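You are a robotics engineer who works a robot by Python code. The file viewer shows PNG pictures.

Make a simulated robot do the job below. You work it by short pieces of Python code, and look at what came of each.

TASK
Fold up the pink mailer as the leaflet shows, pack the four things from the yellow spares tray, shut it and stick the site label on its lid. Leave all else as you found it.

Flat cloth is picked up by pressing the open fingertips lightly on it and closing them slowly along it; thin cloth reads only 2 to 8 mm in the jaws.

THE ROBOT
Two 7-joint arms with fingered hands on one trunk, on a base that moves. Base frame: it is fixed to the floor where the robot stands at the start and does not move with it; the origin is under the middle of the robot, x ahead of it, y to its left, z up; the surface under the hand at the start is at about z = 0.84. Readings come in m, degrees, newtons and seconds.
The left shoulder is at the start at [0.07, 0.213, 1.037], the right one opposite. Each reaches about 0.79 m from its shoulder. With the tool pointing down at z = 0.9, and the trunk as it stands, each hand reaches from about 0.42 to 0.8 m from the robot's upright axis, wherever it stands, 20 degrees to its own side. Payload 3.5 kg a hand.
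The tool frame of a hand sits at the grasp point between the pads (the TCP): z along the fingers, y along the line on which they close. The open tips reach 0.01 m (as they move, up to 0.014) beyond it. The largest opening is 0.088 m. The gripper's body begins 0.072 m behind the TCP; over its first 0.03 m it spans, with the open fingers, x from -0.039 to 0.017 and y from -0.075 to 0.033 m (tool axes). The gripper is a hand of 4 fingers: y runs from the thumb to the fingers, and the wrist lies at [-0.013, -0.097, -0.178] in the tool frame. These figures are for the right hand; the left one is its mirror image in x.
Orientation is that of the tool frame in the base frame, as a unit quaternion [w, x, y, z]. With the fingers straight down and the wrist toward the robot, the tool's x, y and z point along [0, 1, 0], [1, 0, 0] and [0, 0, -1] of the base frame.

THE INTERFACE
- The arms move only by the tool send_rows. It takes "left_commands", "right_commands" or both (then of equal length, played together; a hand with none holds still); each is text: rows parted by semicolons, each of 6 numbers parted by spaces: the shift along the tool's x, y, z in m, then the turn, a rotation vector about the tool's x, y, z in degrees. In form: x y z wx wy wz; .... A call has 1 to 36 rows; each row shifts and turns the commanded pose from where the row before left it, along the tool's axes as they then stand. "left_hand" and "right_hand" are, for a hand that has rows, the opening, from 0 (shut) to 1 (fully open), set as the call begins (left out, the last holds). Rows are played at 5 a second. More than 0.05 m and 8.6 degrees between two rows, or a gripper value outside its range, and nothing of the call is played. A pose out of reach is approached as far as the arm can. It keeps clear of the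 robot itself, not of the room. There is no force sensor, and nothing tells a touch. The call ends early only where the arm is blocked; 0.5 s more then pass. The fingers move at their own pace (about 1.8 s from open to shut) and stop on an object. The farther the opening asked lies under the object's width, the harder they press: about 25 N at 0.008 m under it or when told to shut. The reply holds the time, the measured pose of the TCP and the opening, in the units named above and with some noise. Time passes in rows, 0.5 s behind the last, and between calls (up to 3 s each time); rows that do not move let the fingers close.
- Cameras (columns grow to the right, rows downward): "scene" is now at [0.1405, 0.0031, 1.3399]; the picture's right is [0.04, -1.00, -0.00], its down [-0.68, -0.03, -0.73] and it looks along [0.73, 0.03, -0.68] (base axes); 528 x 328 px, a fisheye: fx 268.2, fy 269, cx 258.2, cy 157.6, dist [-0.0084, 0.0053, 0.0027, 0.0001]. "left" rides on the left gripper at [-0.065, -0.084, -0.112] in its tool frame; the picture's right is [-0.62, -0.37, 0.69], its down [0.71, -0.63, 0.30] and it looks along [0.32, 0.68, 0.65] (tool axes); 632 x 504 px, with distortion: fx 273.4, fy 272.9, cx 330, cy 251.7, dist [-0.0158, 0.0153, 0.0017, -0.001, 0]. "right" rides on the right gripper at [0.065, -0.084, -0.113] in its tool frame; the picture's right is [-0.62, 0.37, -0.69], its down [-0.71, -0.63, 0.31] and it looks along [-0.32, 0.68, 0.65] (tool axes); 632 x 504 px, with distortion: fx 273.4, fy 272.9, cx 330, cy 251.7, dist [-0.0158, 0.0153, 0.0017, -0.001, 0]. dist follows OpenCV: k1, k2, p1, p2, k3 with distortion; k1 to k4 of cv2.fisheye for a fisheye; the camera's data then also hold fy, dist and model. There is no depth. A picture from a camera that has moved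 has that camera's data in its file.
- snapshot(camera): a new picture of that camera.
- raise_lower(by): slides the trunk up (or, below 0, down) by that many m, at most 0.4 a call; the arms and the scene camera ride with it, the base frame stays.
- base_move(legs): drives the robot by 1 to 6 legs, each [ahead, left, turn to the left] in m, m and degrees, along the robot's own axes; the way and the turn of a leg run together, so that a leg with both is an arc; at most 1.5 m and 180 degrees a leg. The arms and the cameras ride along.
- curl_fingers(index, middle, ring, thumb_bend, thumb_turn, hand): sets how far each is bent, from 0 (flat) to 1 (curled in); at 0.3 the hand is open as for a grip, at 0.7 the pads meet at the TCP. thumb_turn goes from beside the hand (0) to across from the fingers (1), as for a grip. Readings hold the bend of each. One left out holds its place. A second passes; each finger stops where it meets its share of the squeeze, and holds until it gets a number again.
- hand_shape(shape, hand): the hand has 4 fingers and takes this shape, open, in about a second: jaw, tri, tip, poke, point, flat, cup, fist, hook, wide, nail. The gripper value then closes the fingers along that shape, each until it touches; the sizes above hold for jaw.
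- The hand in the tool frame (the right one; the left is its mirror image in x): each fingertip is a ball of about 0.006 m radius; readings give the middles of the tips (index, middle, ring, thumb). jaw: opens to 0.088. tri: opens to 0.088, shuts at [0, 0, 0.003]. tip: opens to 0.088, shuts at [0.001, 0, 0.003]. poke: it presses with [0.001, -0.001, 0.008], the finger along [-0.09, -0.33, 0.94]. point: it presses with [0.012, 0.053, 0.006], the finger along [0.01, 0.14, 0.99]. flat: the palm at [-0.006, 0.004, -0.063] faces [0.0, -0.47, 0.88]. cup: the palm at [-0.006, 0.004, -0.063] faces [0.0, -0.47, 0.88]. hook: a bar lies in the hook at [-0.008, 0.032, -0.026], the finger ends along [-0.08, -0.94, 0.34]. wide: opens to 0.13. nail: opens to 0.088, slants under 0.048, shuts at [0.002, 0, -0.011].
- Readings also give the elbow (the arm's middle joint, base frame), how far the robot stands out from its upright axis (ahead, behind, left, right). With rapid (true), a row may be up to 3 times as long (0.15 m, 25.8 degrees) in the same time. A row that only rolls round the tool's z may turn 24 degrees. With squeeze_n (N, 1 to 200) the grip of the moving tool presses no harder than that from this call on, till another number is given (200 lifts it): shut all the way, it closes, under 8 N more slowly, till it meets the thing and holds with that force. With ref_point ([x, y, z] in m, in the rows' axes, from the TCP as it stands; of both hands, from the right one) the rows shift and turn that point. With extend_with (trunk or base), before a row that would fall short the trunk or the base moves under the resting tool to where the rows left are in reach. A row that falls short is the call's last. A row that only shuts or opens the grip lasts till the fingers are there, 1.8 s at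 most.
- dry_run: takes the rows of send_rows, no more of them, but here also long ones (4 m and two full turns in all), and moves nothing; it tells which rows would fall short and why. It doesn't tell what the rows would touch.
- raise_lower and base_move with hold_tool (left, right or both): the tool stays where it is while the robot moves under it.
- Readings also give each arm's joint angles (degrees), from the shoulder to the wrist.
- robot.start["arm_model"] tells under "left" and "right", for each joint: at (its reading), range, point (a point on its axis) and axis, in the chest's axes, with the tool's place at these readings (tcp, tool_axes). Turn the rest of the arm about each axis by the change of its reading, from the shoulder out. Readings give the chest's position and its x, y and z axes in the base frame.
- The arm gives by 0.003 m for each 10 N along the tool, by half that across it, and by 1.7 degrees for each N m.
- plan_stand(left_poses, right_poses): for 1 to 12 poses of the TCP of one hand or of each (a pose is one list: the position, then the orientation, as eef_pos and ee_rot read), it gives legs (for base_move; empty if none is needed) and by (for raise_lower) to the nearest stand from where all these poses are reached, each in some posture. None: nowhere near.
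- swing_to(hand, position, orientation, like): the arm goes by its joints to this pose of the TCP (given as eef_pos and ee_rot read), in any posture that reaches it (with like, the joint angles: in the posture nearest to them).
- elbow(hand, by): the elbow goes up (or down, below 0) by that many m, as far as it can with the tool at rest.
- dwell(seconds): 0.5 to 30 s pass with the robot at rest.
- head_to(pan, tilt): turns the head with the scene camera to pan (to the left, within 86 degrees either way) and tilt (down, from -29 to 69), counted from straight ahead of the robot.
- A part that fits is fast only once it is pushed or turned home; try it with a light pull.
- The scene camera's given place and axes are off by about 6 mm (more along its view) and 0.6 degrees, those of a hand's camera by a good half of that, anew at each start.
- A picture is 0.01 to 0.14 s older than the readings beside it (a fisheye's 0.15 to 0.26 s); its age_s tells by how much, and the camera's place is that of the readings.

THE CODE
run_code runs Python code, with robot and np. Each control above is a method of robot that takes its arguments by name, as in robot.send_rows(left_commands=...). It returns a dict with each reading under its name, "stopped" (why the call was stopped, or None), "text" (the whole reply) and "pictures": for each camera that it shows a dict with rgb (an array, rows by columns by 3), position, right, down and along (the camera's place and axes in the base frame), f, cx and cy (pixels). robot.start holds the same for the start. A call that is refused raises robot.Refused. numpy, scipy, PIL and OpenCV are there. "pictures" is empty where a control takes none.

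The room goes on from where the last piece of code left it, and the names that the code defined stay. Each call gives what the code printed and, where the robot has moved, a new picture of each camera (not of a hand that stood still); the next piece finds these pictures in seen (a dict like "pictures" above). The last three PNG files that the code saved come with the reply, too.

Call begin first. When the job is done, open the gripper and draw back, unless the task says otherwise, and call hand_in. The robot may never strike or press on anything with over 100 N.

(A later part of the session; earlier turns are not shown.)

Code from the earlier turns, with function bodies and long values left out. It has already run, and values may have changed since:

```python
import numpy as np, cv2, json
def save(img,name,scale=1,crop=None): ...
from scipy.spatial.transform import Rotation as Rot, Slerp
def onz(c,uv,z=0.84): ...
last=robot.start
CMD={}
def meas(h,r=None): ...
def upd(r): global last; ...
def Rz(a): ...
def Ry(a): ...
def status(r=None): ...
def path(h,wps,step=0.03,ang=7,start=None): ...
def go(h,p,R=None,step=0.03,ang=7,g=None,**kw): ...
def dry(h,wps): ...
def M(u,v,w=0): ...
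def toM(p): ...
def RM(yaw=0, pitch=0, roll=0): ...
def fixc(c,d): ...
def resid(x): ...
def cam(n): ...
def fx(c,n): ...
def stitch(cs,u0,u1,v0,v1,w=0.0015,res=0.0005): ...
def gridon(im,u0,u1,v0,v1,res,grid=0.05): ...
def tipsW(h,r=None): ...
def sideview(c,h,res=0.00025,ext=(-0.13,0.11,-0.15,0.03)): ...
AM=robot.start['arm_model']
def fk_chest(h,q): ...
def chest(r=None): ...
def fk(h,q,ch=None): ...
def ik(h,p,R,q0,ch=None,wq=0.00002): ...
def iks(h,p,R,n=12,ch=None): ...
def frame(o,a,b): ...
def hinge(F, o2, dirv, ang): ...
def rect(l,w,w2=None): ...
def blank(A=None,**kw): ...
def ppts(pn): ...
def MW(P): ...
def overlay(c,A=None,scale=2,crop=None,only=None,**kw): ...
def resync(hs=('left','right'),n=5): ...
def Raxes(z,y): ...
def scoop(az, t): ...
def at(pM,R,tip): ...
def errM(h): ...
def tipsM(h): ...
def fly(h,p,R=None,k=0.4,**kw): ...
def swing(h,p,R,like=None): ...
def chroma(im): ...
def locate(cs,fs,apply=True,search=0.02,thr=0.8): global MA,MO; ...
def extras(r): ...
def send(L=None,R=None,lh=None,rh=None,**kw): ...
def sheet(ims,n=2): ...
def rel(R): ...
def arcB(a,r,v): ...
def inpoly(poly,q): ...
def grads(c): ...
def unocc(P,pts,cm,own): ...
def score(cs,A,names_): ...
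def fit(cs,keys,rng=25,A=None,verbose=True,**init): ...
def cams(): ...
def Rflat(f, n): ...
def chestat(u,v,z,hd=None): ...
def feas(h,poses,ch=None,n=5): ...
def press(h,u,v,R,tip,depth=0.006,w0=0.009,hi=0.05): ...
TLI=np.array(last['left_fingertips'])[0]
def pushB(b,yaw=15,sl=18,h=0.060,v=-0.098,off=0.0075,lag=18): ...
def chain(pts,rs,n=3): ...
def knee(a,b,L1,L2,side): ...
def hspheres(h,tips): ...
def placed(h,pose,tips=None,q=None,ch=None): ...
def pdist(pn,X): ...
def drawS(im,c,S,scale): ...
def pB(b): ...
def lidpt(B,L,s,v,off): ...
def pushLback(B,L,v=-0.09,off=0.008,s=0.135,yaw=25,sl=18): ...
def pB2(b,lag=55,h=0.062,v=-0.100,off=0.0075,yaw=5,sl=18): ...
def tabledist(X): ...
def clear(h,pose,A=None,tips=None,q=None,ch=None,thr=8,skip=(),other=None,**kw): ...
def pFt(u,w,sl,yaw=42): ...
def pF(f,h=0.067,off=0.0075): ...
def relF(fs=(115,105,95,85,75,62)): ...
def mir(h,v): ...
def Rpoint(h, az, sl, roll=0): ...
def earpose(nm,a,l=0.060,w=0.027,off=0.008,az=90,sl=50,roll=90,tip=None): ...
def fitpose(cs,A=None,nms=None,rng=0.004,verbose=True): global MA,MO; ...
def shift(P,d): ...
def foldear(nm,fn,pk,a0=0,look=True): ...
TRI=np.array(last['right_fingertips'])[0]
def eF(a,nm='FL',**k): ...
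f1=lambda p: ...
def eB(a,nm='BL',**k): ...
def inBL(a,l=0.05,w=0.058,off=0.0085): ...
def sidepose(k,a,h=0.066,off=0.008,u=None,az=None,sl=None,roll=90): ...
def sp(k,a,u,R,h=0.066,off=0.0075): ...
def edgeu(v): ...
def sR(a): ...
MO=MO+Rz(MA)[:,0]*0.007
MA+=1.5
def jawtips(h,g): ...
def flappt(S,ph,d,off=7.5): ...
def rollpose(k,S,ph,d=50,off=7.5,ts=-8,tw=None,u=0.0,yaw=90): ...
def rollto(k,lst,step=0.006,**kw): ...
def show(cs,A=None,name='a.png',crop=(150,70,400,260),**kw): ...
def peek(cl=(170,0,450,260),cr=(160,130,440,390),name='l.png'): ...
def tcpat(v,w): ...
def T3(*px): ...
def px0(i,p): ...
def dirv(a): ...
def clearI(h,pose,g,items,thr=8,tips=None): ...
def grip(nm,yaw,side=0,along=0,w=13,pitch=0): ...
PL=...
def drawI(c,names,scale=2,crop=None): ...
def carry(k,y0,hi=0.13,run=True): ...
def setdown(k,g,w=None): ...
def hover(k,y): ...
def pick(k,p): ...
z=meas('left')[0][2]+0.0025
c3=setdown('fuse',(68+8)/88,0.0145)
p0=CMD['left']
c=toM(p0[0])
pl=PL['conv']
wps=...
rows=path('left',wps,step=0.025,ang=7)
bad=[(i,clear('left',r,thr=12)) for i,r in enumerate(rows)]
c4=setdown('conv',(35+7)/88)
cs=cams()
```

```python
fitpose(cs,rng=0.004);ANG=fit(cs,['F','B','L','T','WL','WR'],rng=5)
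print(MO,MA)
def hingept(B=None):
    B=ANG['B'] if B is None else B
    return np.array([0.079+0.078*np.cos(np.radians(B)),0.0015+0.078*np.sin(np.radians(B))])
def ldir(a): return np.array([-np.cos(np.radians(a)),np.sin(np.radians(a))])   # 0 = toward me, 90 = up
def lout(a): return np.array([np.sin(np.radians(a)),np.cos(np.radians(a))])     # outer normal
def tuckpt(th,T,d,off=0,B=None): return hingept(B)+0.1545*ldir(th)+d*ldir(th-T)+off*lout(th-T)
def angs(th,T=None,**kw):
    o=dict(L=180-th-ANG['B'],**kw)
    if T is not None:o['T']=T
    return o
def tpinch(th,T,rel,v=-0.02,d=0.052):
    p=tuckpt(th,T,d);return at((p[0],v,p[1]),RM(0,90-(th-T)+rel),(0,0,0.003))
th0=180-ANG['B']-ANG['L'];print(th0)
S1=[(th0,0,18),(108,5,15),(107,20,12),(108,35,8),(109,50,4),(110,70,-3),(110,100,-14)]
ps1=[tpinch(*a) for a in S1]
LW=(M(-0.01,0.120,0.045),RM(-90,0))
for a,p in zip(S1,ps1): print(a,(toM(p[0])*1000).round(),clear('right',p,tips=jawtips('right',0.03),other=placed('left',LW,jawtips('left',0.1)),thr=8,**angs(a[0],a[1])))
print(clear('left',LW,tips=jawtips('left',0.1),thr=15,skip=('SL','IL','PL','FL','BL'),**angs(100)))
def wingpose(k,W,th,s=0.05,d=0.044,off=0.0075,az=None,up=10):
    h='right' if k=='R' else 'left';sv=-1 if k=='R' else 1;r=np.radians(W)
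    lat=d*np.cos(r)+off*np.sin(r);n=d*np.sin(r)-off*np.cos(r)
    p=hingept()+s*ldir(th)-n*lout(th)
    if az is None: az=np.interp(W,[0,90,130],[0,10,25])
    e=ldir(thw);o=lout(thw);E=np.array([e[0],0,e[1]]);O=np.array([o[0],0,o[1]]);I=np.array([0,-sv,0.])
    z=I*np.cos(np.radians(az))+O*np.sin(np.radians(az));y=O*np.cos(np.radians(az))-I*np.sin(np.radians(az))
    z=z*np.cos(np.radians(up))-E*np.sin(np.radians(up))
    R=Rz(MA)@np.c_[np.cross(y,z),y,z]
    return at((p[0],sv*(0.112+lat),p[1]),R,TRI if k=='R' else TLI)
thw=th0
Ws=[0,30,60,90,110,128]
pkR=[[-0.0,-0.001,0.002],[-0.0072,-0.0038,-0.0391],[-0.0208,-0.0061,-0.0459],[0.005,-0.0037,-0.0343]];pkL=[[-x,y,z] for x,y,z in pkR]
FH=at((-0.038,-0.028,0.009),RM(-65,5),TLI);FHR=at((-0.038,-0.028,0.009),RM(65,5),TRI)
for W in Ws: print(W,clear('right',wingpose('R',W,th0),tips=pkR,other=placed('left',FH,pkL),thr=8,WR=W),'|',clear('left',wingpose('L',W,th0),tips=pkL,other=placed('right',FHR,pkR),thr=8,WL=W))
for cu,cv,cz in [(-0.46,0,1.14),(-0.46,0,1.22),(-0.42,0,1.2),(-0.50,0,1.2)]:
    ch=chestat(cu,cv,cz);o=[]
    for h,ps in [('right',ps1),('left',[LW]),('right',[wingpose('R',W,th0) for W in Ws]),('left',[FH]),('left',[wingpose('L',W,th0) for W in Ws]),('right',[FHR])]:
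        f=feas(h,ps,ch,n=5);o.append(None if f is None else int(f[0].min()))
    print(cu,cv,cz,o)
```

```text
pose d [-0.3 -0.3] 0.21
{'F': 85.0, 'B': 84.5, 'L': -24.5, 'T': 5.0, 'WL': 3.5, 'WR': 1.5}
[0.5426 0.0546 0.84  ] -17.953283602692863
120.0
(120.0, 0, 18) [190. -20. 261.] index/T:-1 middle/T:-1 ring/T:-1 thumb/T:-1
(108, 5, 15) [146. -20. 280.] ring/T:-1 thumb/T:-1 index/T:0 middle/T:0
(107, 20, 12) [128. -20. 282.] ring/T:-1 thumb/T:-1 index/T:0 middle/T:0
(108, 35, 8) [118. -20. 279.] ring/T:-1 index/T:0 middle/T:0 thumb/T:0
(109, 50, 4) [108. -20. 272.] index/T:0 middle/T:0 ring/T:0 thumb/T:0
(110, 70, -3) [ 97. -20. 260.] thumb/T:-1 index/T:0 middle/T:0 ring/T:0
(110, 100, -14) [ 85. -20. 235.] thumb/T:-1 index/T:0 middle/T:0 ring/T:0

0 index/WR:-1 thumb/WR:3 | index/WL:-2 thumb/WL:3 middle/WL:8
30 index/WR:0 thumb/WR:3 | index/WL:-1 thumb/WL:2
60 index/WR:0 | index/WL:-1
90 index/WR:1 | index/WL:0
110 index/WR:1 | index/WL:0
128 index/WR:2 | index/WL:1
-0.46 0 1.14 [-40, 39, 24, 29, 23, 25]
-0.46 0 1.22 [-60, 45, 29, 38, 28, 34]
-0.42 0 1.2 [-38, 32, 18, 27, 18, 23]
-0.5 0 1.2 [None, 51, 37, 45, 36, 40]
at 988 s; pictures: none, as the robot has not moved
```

```python
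for cu,cv,cz in [(-0.46,0,1.2),(-0.46,0.1,1.2),(-0.46,0,1.14),(-0.52,0.1,1.2)]:
    ch=chestat(cu,cv,cz);print(cu,cv,cz)
    for a,p in zip(S1,ps1):
        s=iks('right',*p,n=8,ch=ch);print('  ',a,None if not s else (round(s[0][0]),np.round(s[0][1])))
print(AM['right']['range'])
```

```text
-0.46 0 1.2
   (120.0, 0, 18) (8, array([122., -15.,  23.,  43.,  34., -49.,  -9.]))
   (108, 5, 15) (18, array([139.,  -5.,  37.,  81.,  38., -17.,  -0.]))
   (107, 20, 12) (16, array([146.,  -7.,  36.,  98.,  35.,   2.,  11.]))
   (108, 35, 8) (14, array([125.,  10.,  68., 103.,  70.,  32.,   2.]))
   (109, 50, 4) (23, array([  61.,   21.,  119.,  116.,   -5.,   92., -122.]))
   (110, 70, -3) (23, array([ 90.,  27.,  77., 120., -11.,  92., -90.]))
   (110, 100, -14) (7, array([108.,   8.,  44., 117.,   5., 108., -40.]))
-0.46 0.1 1.2
   (120.0, 0, 18) (19, array([130.,  -4.,  15.,  60.,  19., -44.,  -6.]))
   (108, 5, 15) (25, array([145.,   5.,  26.,  91.,  27., -15.,  -4.]))
   (107, 20, 12) (28, array([132.,  26.,  58., 105.,  56.,  17., -14.]))
   (108, 35, 8) (21, array([126.,  31.,  66., 114.,  63.,  35., -10.]))
   (109, 50, 4) (19, array([124.,  30.,  63., 122.,  65.,  52.,  -2.]))
   (110, 70, -3) (15, array([ 93.,  46.,  85., 129.,  36.,  81., -51.]))
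   (110, 100, -14) (7, array([107.,  25.,  48., 125.,  46., 108.,  -7.]))
-0.46 0 1.14
   (120.0, 0, 18) (5, array([128., -18.,   5.,  41.,   2., -62.,  16.]))
   (108, 5, 15) (17, array([144.,  -6.,  38.,  75.,  40., -27.,  -4.]))
   (107, 20, 12) (17, array([152.,  -6.,  36.,  94.,  35.,  -7.,   8.]))
   (108, 35, 8) (11, array([158., -12.,  32., 105.,  30.,   7.,  19.]))
   (109, 50, 4) (17, array([  66.,   16.,  121.,  114.,  -24.,   98., -144.]))
   (110, 70, -3) (22, array([  79.,   27.,  102.,  121.,   -5.,   93., -105.]))
   (110, 100, -14) (10, array([121.,   7.,  38., 122., -24., 105., -61.]))
-0.52 0.1 1.2
   (120.0, 0, 18) (9, array([105.,  -8.,  -1.,  11.,   0., -68.,   8.]))
   (108, 5, 15) (22, array([136.,  -1.,  19.,  72.,  20., -24.,  -5.]))
   (107, 20, 12) (29, array([123.,  23.,  64.,  87.,  55.,  15., -27.]))
   (108, 35, 8) (30, array([121.,  29.,  66.,  99.,  54.,  32., -24.]))
   (109, 50, 4) (35, array([118.,  32.,  65., 108.,  49.,  49., -24.]))
   (110, 70, -3) (29, array([110.,  37.,  61., 115.,  22.,  70., -47.]))
   (110, 100, -14) (20, array([121.,   7.,  20., 114.,   0.,  95., -20.]))
[[-66.0, 170.0], [-23.0, 147.0], [-147.0, 147.0], [2.0, 144.0], [-84.0, 84.0], [-115.0, 115.0], [-172.0, 172.0]]
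at 988 s; pictures: none, as the robot has not moved
```

```python
def spinch(th,T,rel,v=-0.075,d=0.052,az=0):
    p=tuckpt(th,T,d);o=lout(th-T-rel);y=np.array([o[0],0,o[1]]);z=np.array([0,1.,0])
    return at((p[0],v,p[1]),Rz(MA)@np.c_[np.cross(y,z),y,z],(0,0,0.003))
S1s=[(th0,0,0),(108,5,0),(107,20,0),(108,35,0),(109,50,0),(110,70,-3),(110,100,-10)]
ps2=[spinch(*a) for a in S1s]
for a,p in zip(S1s,ps2): print(a,clear('right',p,tips=jawtips('right',0.03),thr=8,**angs(a[0],a[1])))
for cu,cv,cz in [(-0.46,0.09,1.137),(-0.46,0.0,1.2),(-0.50,0.12,1.2),(-0.50,0.12,1.25),(-0.49,0.16,1.2),(-0.5,0.05,1.2)]:
    ch=chestat(cu,cv,cz);o=[]
    for h,ps in [('right',ps1),('right',ps2),('left',[LW]),('right',[wingpose('R',W,th0) for W in Ws]),('left',[FH]),('left',[wingpose('L',W,th0) for W in Ws]),('right',[FHR])]:
        f=feas(h,ps,ch,n=5);o.append(None if f is None else int(f[0].min()))
    print(cu,cv,cz,o)
```

```text
(120.0, 0, 0) index/T:0 middle/T:0 ring/T:0 thumb/T:0
(108, 5, 0) index/T:0 middle/T:0 ring/T:0 thumb/T:0
(107, 20, 0) index/T:0 middle/T:0 ring/T:0 thumb/T:0
(108, 35, 0) index/T:0 middle/T:0 ring/T:0 thumb/T:0
(109, 50, 0) index/T:0 middle/T:0 ring/T:0 thumb/T:0
(110, 70, -3) middle/T:-1 ring/T:-1 index/T:0 thumb/T:0
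(110, 100, -10) ring/T:-4 middle/T:-2 thumb/T:-1 index/T:1 wrist/WR:4
-0.46 0.09 1.137 [-37, 26, 41, 27, 35, 26, 23]
-0.46 0.0 1.2 [-56, 19, 43, 27, 35, 27, 31]
-0.5 0.12 1.2 [16, 16, 44, 42, 27, 41, 39]
-0.5 0.12 1.25 [12, 14, 43, 34, 24, 46, 45]
-0.49 0.16 1.2 [15, 11, 39, 40, 19, 42, 38]
-0.5 0.05 1.2 [9, 25, 54, 37, 41, 37, 38]
at 988 s; pictures: none, as the robot has not moved
```

```python
LW=(M(-0.01,0.120,0.045),RM(-90,0))
fly('left',*shift(LW,(0,0,0.09)),g=0.35)
fly('left',*LW,step=0.015)
send(L=[CMD['left']]*5,lh=0.0,squeeze_n=15);print(last['left_opening'],errM('left'))
go('left',*shift(CMD['left'],(0,0,-0.004)),step=0.002);print(errM('left'))
upd(robot.hand_shape(shape='jaw',hand='right'));upd(robot.dwell(seconds=1.0))
pre=spinch(th0,3,0,v=-0.16)
mid=(M(0.03,-0.24,0.25),pre[1])
dry('right',[mid,pre]+ps2);status()
```

```text
0.0038 [0.6 1.  0.7]
[ 0.7 -1.3  3.6]
every row is in reach
left pos [0.5695 0.1703 0.8844] err [-0.     -0.0016  0.0035] angerr 0.4 open 0.0044 jaw q [117.1, 23.8, 43.1, 103.8, 11.7, -21.6, -91.7]
right pos [ 0.3533 -0.1121  1.0556] err [-0.0008 -0.0014  0.0013] angerr 0.3 open 0.0864 jaw q [115.4, 92.2, 103.0, 123.0, 81.8, -40.8, -108.6]
t 996.8 base [0.1328, 0.2844, -18.2] chest [0.1342, 0.2832, 1.1356] stopped None
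at 997 s; pictures: scene, right, left
```

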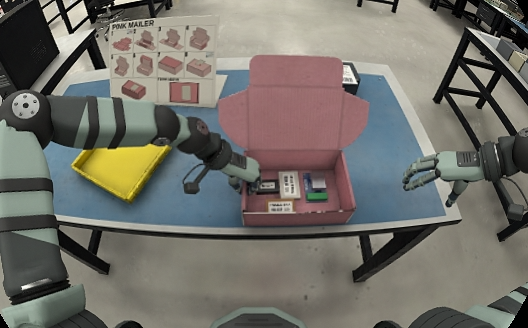

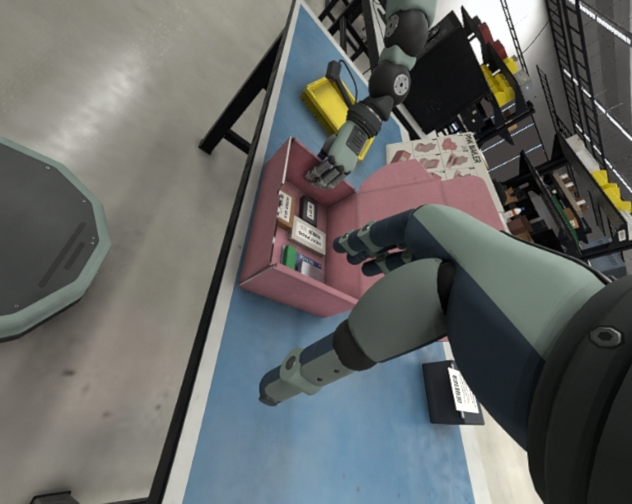

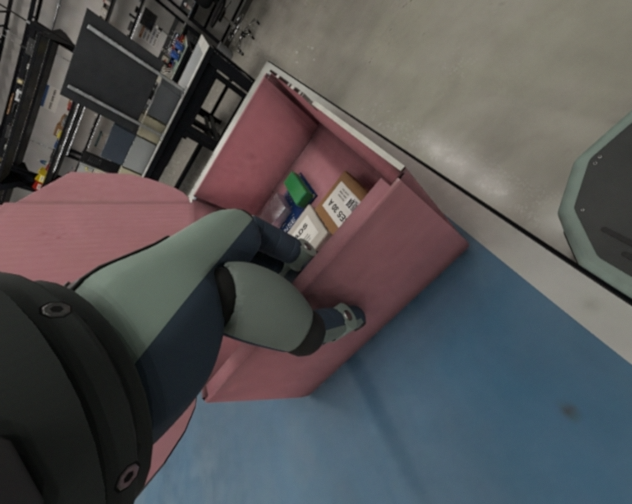

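```python
rows=path('right',[mid,(pre[0]+Rz(MA)@np.array([0,-0.03,0]),pre[1])],step=0.035,ang=8)
print([(i,x) for i,r in enumerate(rows) for x in [clear('right',r,thr=15)] if x])
send(R=rows,rh=0.45);fly('right',*pre);send(R=[CMD['right']]*2)
cs=cams();fitpose(cs,rng=0.003,nms=['F','B','SL','SR','IR','IL','base','PL','PR'])
A=fit(cs,['B','L','T','WR','WL'],rng=6)
show(cs,A,'b.png',crop=(190,40,440,230));status()
```

```text
[]
pose d [-0.2  1.8] 0.0
{'B': 85.5, 'L': -24.5, 'T': 3.0, 'WR': 1.5, 'WL': 1.5}
left pos [0.5699 0.1701 0.8842] err [ 0.0004 -0.0018  0.0033] angerr 0.4 open 0.0042 jaw q [117.1, 23.8, 43.1, 104.1, 11.7, -21.3, -91.7]
right pos [ 0.6697 -0.1587  1.1003] err [-0.0006 -0.0005  0.0005] angerr 0.2 open 0.0401 jaw q [92.5, 54.1, 93.2, 60.2, 30.4, -47.0, 2.0]
t 1002.4 base [0.1328, 0.2844, -18.2] chest [0.1348, 0.2836, 1.1363] stopped None
at 1002 s; pictures: scene, right, b.png
```

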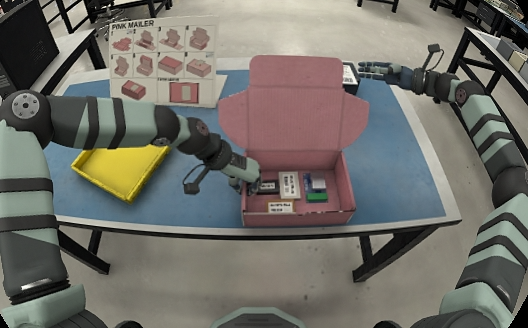

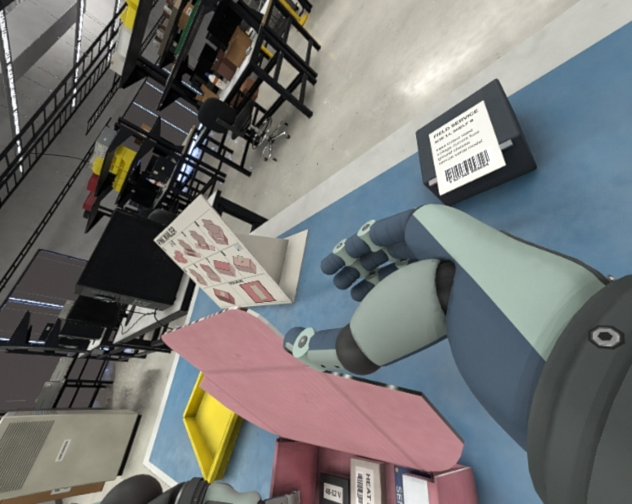

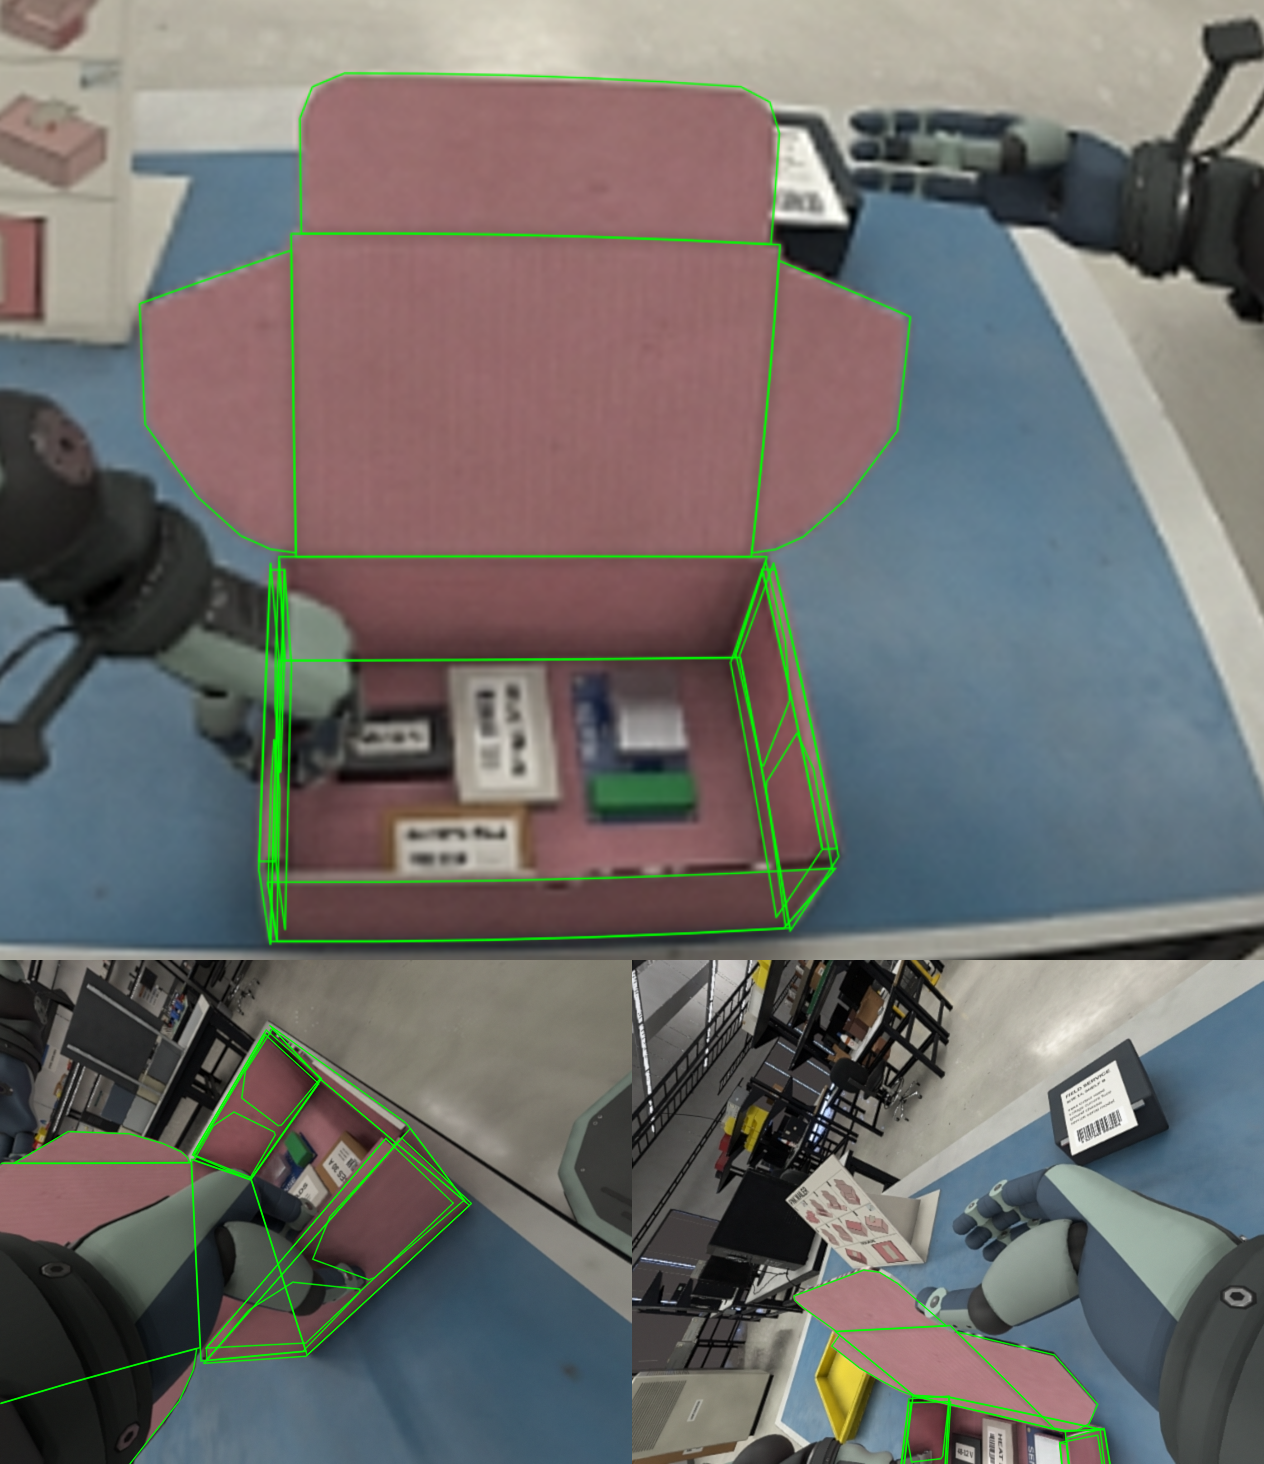

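```python
ANG=A;th0=180-ANG['B']-ANG['L']
fly('right',*spinch(th0,3,0,v=-0.11),step=0.02);go('right',*spinch(th0,3,0),step=0.012)
send(R=[CMD['right']]*5,rh=0.0,squeeze_n=25);print(last['right_opening'],errM('right'))
def tuckto(lst,step=0.005):
    send(R=path('right',[spinch(*a) for a in lst],step=step,ang=3));print(lst[-1],errM('right'),errM('left'),last['right_opening'],np.degrees(Rot.from_matrix(CMD['right'][1].T@meas('right')[1]).as_rotvec()).round(1))
tuckto([(113,6,2),(109,12,3),(108,20,3)])
tuckto([(108,28,2),(108,35,2),(109,42,1),(109,50,0)])
cs=cams()
A=fit(cs,['L','T','L','T'],rng=12,**angs(109,48))
show(cs,A,'b.png',crop=(190,40,440,230))
```

```text
0.0 [-2.4 -2.3 -0.4]
(108, 20, 3) [-1.2 -1.2  1.2] [ 0.3 -1.5  3.3] 0.0005 [-0.4  0.3 -0.1]
(109, 50, 0) [-2.5 -2.7  8.2] [ 0.2 -1.4  3.3] 0.0 [-0.6  0.4 -0.6]
{'L': -2.0, 'T': 58.5}
at 1013 s; pictures: scene, right, b.png
```

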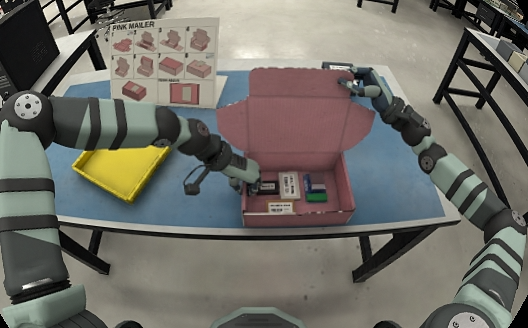

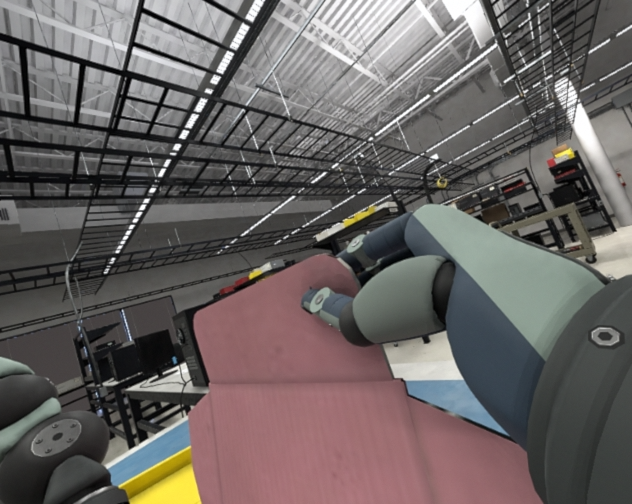

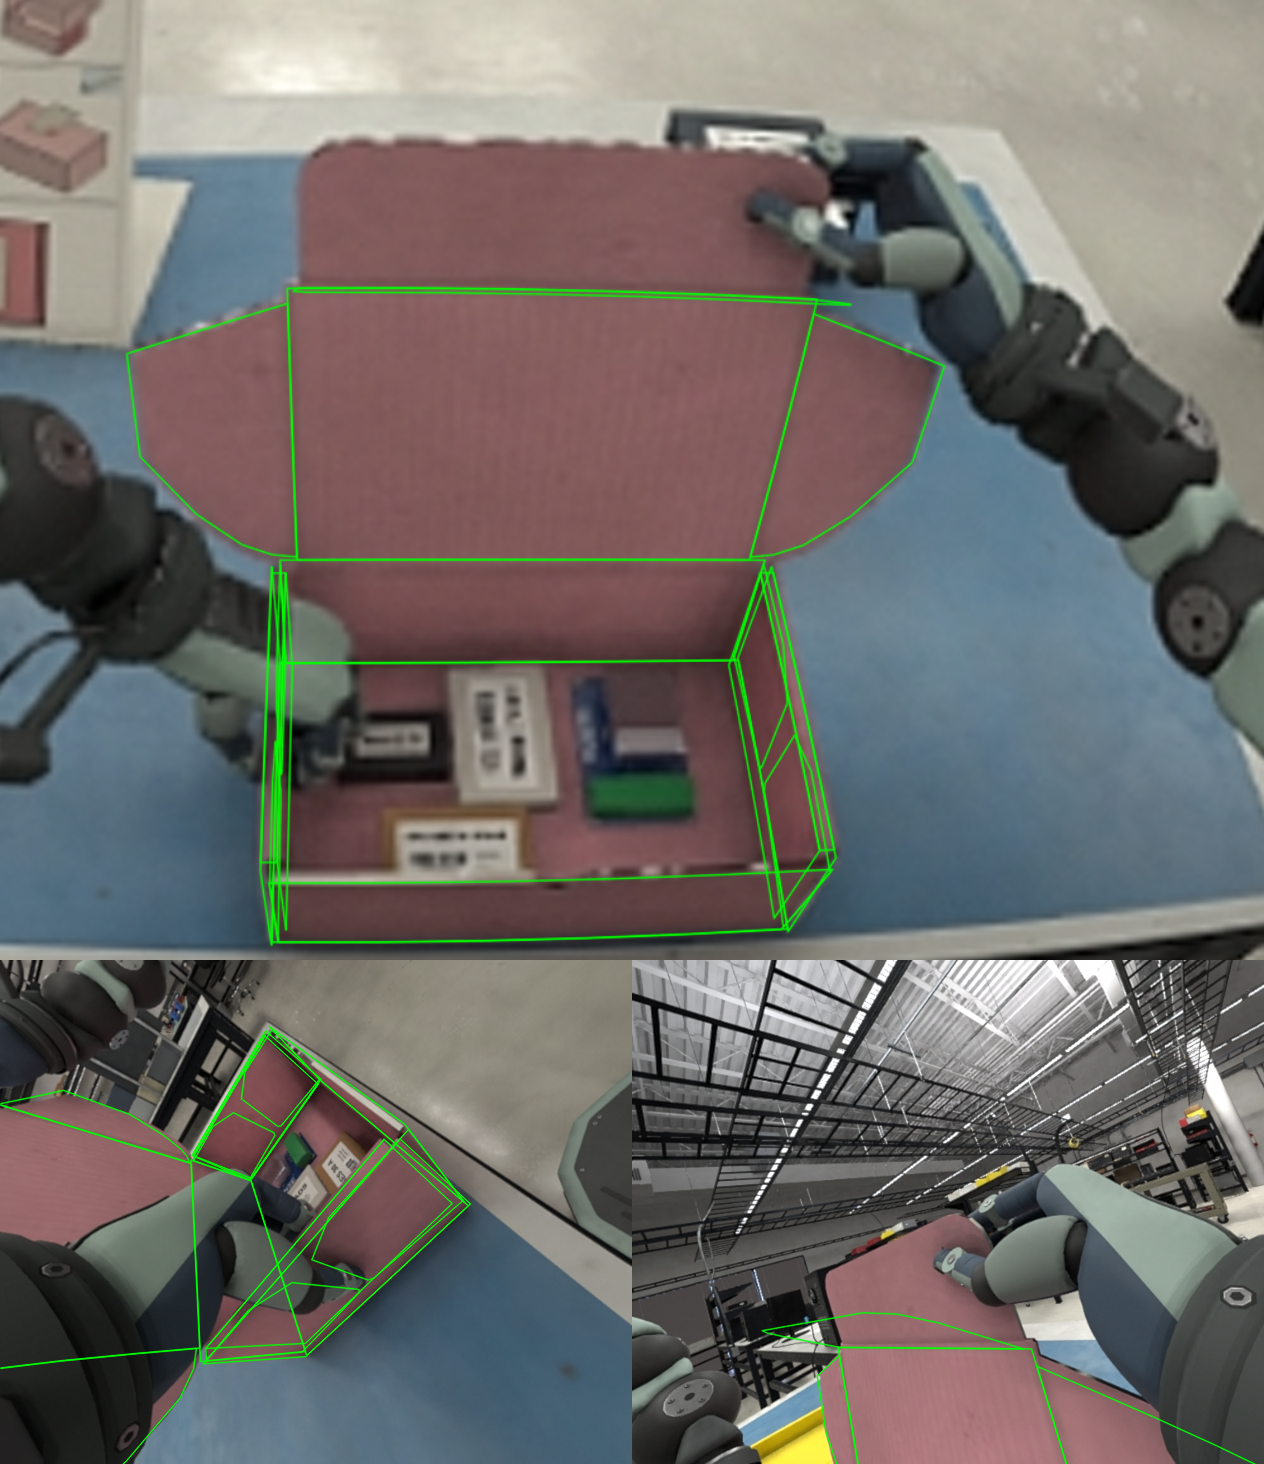

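```python
A=fit(cs,['T','L','T','B','L','T'],rng=25,L=-2,T=10)
print(tipsM('right'),last['right_bend'],np.array(last['right_fingertips'])*1000)
show(cs,A,'b.png',crop=(190,40,440,230))
save(cs[2]['rgb'],'r.png',4,(180,190,480,420))
```

```text
{'T': 5.5, 'L': -3.5, 'B': 86.5}
[[110.  -77.1 286.2]
 [111.1 -78.2 269.6]
 [115.5 -82.  256.7]
 [101.4 -80.  280.2]] [0.67, 0.72, 0.73, 0.69, 1.0] [[  4.8   7.5   3.7]
 [ -9.9  -0.2   2.4]
 [-23.1  -3.2  -1.5]
 [  4.3  -2.9   0.7]]
at 1013 s; pictures: b.png, r.png
```

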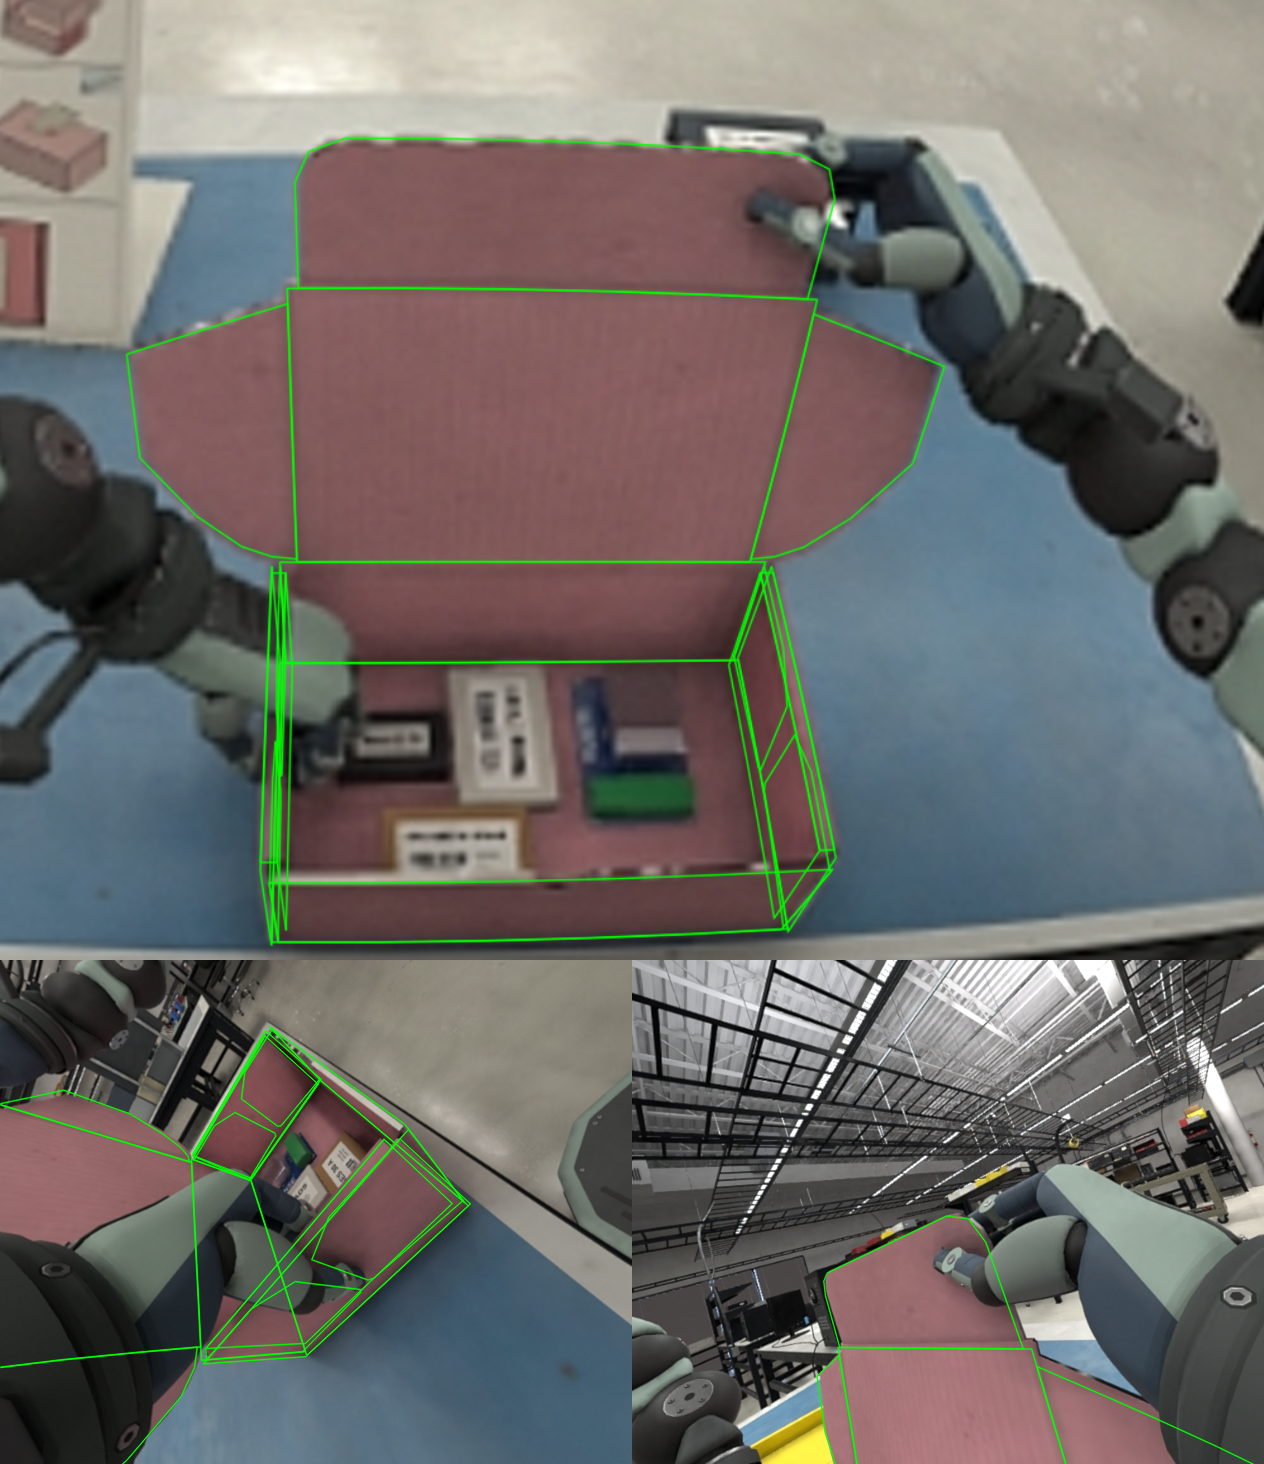

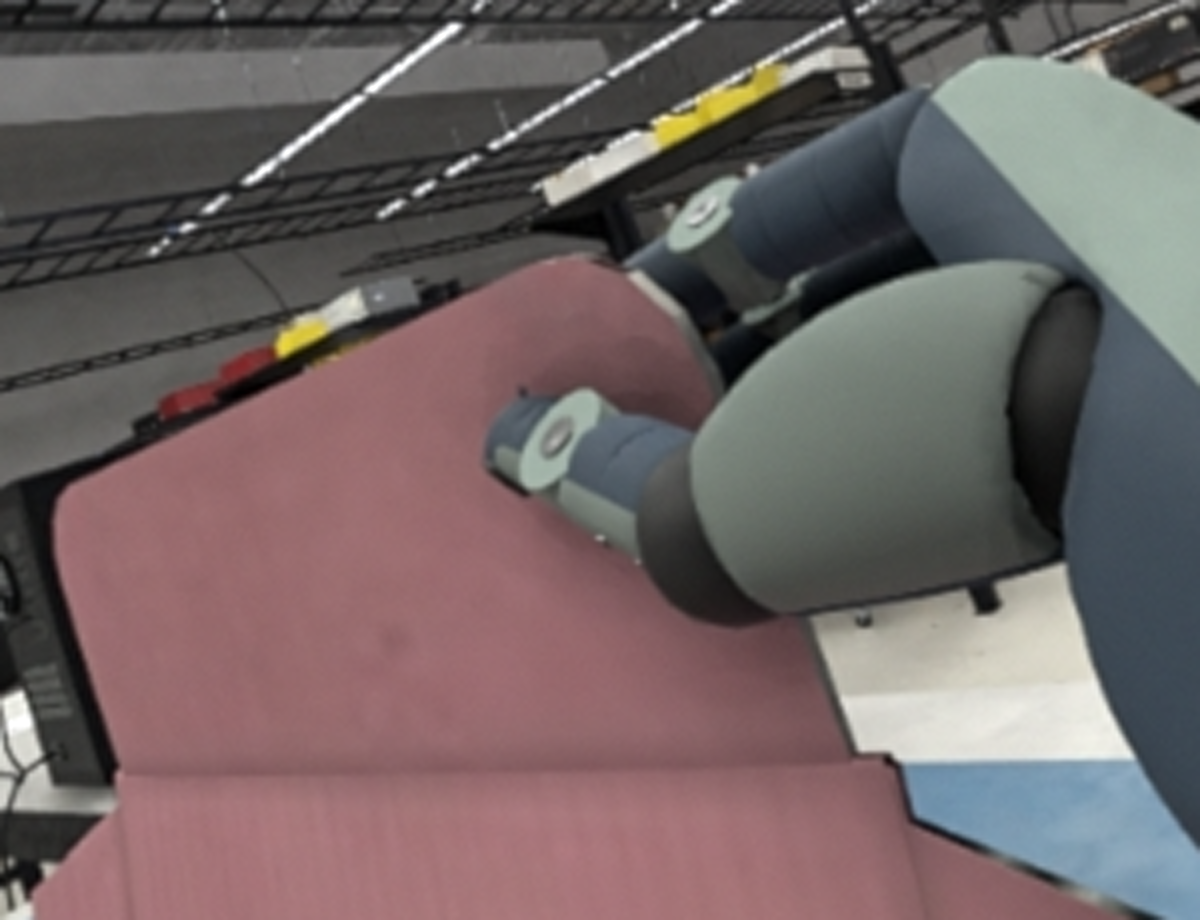

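```python
go('right',*shift(CMD['right'],(0,0,0.004)),step=0.002);print(errM('right'))
r=upd(robot.curl_fingers(middle=0.52,ring=0.52,hand='right'));upd(robot.dwell(seconds=0.5))
print(errM('right'),tipsM('right'),last['right_bend'])
cs=cams()
A=fit(cs,['T','L','T','L'],rng=30,A=A,T=25,L=-8)
show(cs,A,'b.png',crop=(190,40,440,230))
```

```text
[-2.  -2.8  4.5]
[-2.3 -2.4  4.4] [[110.6 -76.2 287.4]
 [127.1 -77.1 288.8]
 [136.2 -80.7 270.6]
 [102.5 -80.7 278.1]] [0.67, 0.53, 0.57, 0.67, 1.0]
{'T': 10.0, 'L': -5.5}
at 1015 s; pictures: scene, b.png
```

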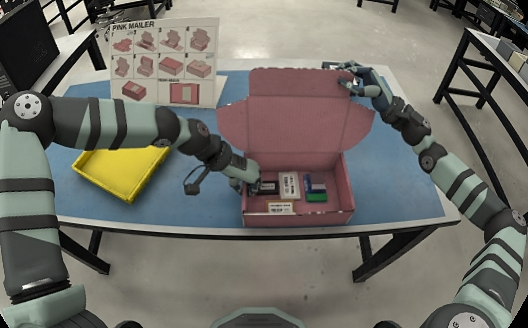

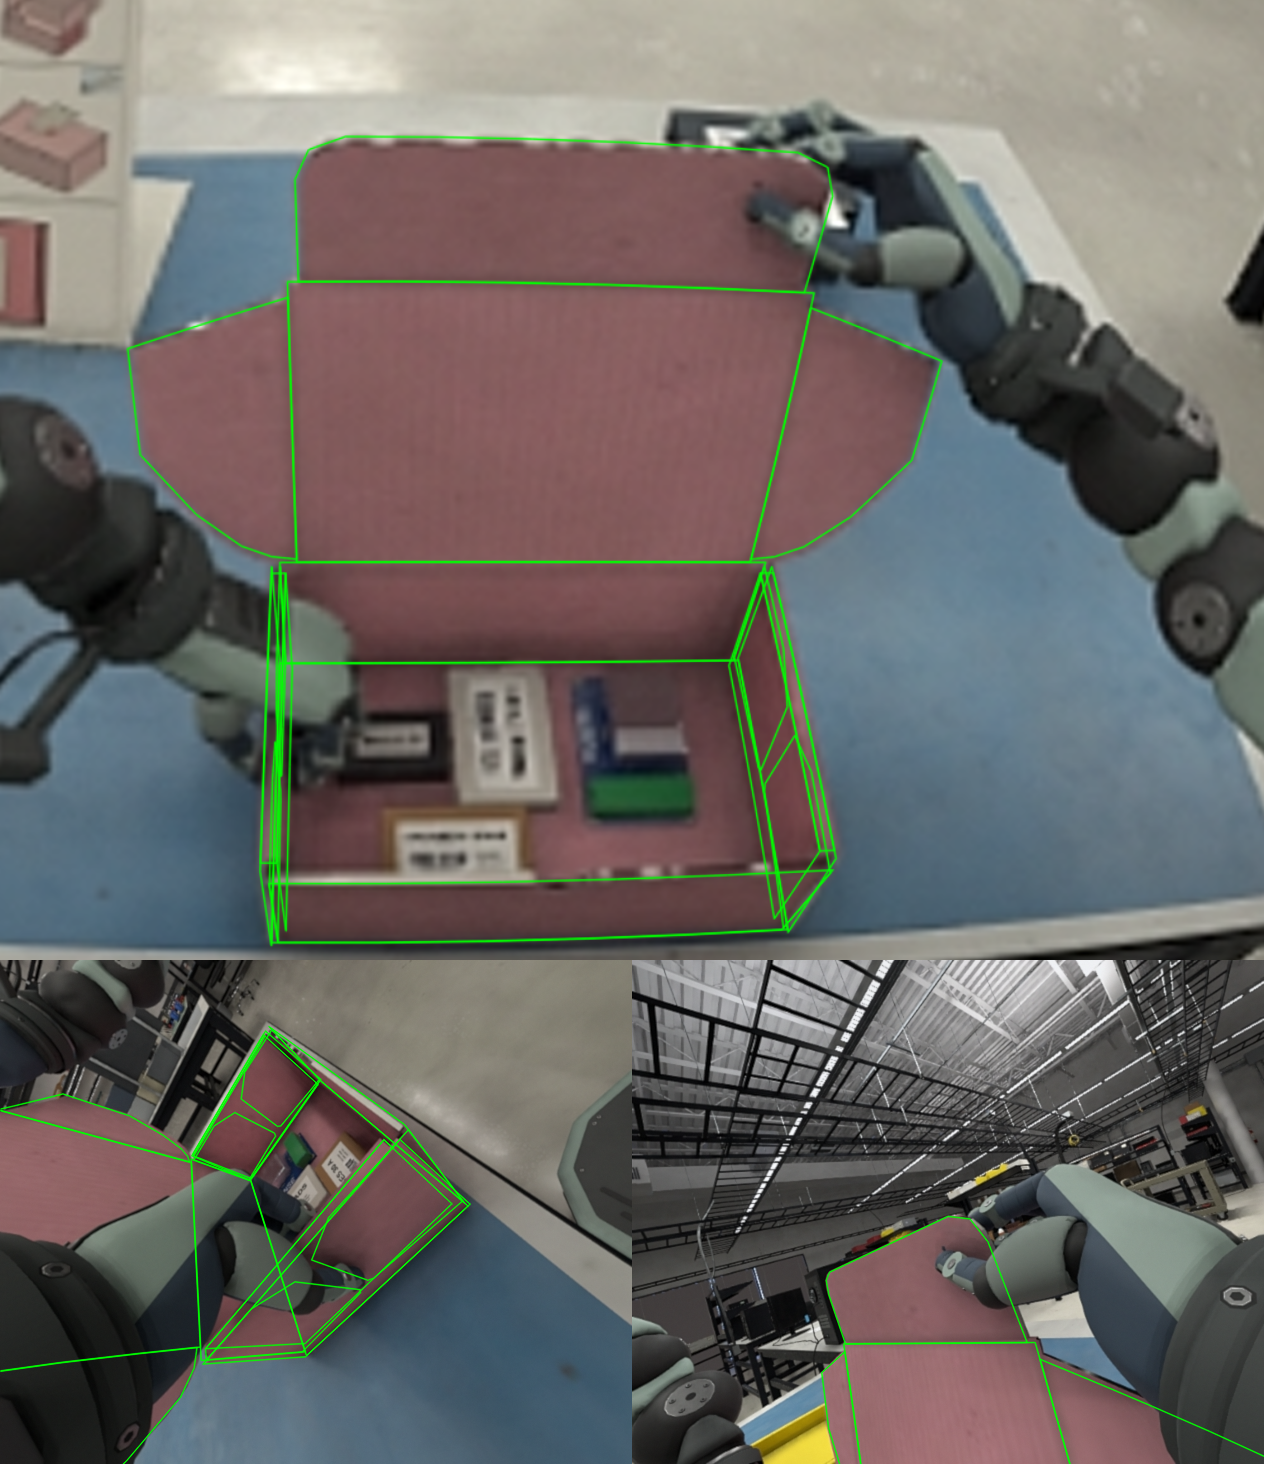

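```python
send(R=path('right',[spinch(104,14,10),spinch(108,4,0),spinch(114,3,0)],step=0.006,ang=4));print(errM('right'))
send(R=[CMD['right']]*4,rh=0.5)
fly('right',*spinch(114,3,0,v=-0.16),step=0.015)
cs=cams();ANG=fit(cs,['L','T','B','L','T'],rng=8,L=-22,T=4)
def fork(th,T,d1=0.058,d0=0.012,pitch=52,v0=-0.090,off=0.007,extra=0):
    # thumb on the inner face at d0, index on the outer face at d1
    F=tuckpt(th,T,d1,off+extra);Th=tuckpt(th,T,d0,-off-extra);e=F-Th;L_=np.linalg.norm(e);D=L_/np.sin(np.radians(pitch))
    g=(D*1000-12)/88;Tt=jawtips('right',g)
    psi=np.degrees(np.arctan2(e[1],-e[0]))+np.degrees(np.arcsin(0.0053/L_))
    up=ldir(psi);U=np.array([up[0],0,up[1]]);I=np.array([0,1.,0]);pr=np.radians(pitch)
    y=I*np.cos(pr)+U*np.sin(pr);z=I*np.sin(pr)-U*np.cos(pr);R=Rz(MA)@np.c_[np.cross(y,z),y,z]
    return at((Th[0],v0,Th[1]),R,Tt[3]),g
th0=180-ANG['B']-ANG['L'];print(th0)
FK=[(th0,3),(112,20),(112,40),(112,60),(112,80),(112,104)]
for th,T in FK:
    p,g=fork(th,T);print(th,T,round(g,2),clear('right',p,tips=jawtips('right',g),thr=8,**angs(th,T)))
f=feas('right',[fork(*a)[0] for a in FK],n=10);print(f)
```

```text
[-1.1 -0.1  1.7]
{'L': -20.0, 'T': 4.5, 'B': 86.5}
113.5
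113.5 3 0.56 thumb/T:-4 index/T:-1 thumb/L:6
112 20 0.56 thumb/T:-4 index/T:-1 thumb/L:6
112 40 0.56 thumb/T:-4 index/T:-1 thumb/L:6
112 60 0.56 thumb/T:-4 index/T:-1 thumb/L:6
112 80 0.56 thumb/T:-4 index/T:-1 thumb/L:5
112 104 0.56 thumb/T:-4 index/T:-1 thumb/L:2 thumb/WR:7
None
at 1023 s; pictures: scene, right
```

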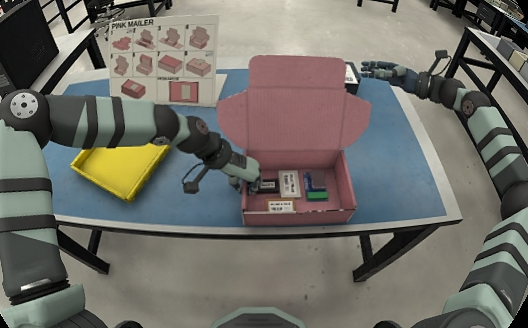

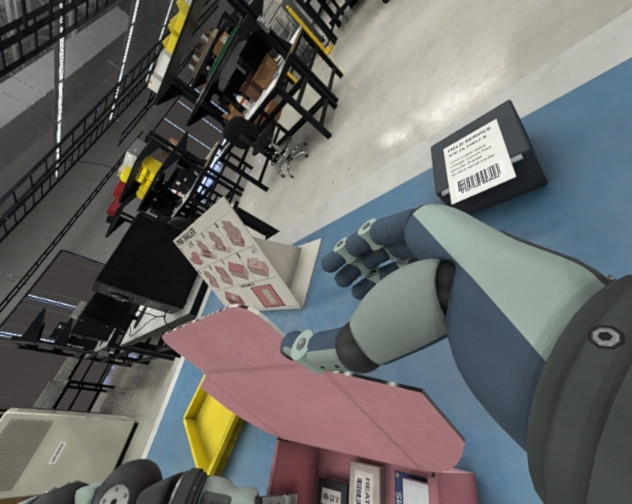

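```python
def fork(th,T,d1=0.058,d0=0.012,pitch=55,az=15,v0=-0.090,off=0.007,extra=0):
    F=tuckpt(th,T,d1,off+extra);Th=tuckpt(th,T,d0,-off-extra);e=F-Th;L_=np.linalg.norm(e)
    R0_=Rz(-MA)@RM(90-az,pitch)
    gs=np.linspace(0,1,101);ls=[np.linalg.norm((R0_@(jawtips('right',g)[0]-jawtips('right',g)[3]))[[0,2]]) for g in gs]
    g=float(np.interp(L_,ls,gs));Tt=jawtips('right',g);e0=(R0_@(Tt[0]-Tt[3]))[[0,2]]
    al=np.degrees(np.arctan2(e[1],-e[0])-np.arctan2(e0[1],-e0[0]))
    R=Rz(MA)@Ry(al)@R0_
    return at((Th[0],v0,Th[1]),R,Tt[3]),g
for az,pitch in [(15,55),(25,55),(20,45)]:
    print('az',az,pitch)
    for th,T in FK[::5]:
        p,g=fork(th,T,az=az,pitch=pitch);print(th,T,round(g,2),clear('right',p,tips=jawtips('right',g),thr=8,**angs(th,T)))
    for cu,cv,cz in [(None,0,0),(-0.46,0,1.137),(-0.42,0,1.137),(-0.42,-0.05,1.2)]:
        ch=None if cu is None else chestat(cu,cv,cz)
        f=feas('right',[fork(*a,az=az,pitch=pitch)[0] for a in FK],ch,n=8);print(cu,cv,cz,None if f is None else (f[0],f[1][0],f[1][-1]))
```

```text
az 15 55
113.5 3 0.53 index/T:-1 thumb/T:-1 thumb/L:6
112 104 0.53 index/T:-1 thumb/T:-1 thumb/L:2 thumb/WR:6
None 0 0 (array([50., 57., 58., 48., 37., 24.]), array([ 95.,  42.,  78.,  54.,  -7., -65., -53.]), array([  79.,   50.,   76.,   68.,  -60.,  -62., -126.]))
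-0.46 0 1.137 (array([61., 66., 62., 53., 44., 33.]), array([ 95.,  38.,  78.,  64.,  -5., -51., -54.]), array([  86.,   45.,   66.,   79.,  -51.,  -48., -139.]))
-0.42 0 1.137 (array([65., 57., 51., 48., 43., 27.]), array([100.,  45.,  70.,  79., -11., -44., -51.]), array([  92.,   50.,   58.,   92.,  -51.,  -43., -145.]))
-0.42 -0.05 1.2 (array([62., 58., 53., 46., 37., 22.]), array([ 93.,  39.,  68.,  78., -15., -37., -55.]), array([  84.,   40.,   54.,   87.,  -57.,  -38., -150.]))
az 25 55
113.5 3 0.52 index/T:-1 thumb/T:-1 thumb/L:6
112 104 0.52 index/T:-1 thumb/T:-1 thumb/L:2 thumb/WR:5 cam/WR:7
None 0 0 (array([68., 64., 59., 46., 32., 17.]), array([101.,  50.,  75.,  70.,  -1., -47., -63.]), array([  67.,   46.,   89.,   65.,  -67.,  -63., -128.]))
-0.46 0 1.137 (array([66., 57., 52., 50., 38., 24.]), array([ 99.,  44.,  77.,  78.,   0., -34., -62.]), array([  75.,   42.,   75.,   76.,  -60.,  -48., -143.]))
-0.42 0 1.137 (array([53., 45., 41., 40., 35., 22.]), array([106.,  50.,  69.,  91.,  -5., -28., -60.]), array([  81.,   48.,   64.,   89.,  -62.,  -43., -150.]))
-0.42 -0.05 1.2 (array([53., 46., 43., 41., 30., 18.]), array([ 98.,  43.,  67.,  91., -10., -20., -64.]), array([  73.,   37.,   62.,   81.,  -66.,  -40., -154.]))
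az 20 45
113.5 3 0.62 index/T:-1 thumb/T:-1 thumb/L:6
112 104 0.62 index/T:-1 thumb/T:-1 thumb/L:2
None 0 0 (array([54., 65., 60., 54., 42., 26.]), array([104.,  42.,  72.,  58.,   5., -61., -67.]), array([  83.,   56.,   68.,   83.,  -54.,  -47., -146.]))
-0.46 0 1.137 (array([59., 62., 54., 49., 40., 20.]), array([106.,  36.,  66.,  66.,  -4., -48., -58.]), array([  90.,   46.,   56.,   89.,  -56.,  -32., -152.]))
-0.42 0 1.137 (array([61., 51., 42., 37., 33., 11.]), array([109.,  43.,  66.,  81.,  -1., -41., -60.]), array([  92.,   52.,   56.,  102.,  -50.,  -30., -161.]))
-0.42 -0.05 1.2 (array([61., 51., 43., 40., 26.,  5.]), array([101.,  38.,  66.,  82.,  -4., -33., -63.]), array([  82.,   42.,   55.,   95.,  -55.,  -27., -167.]))
at 1023 s; pictures: none, as the robot has not moved
```

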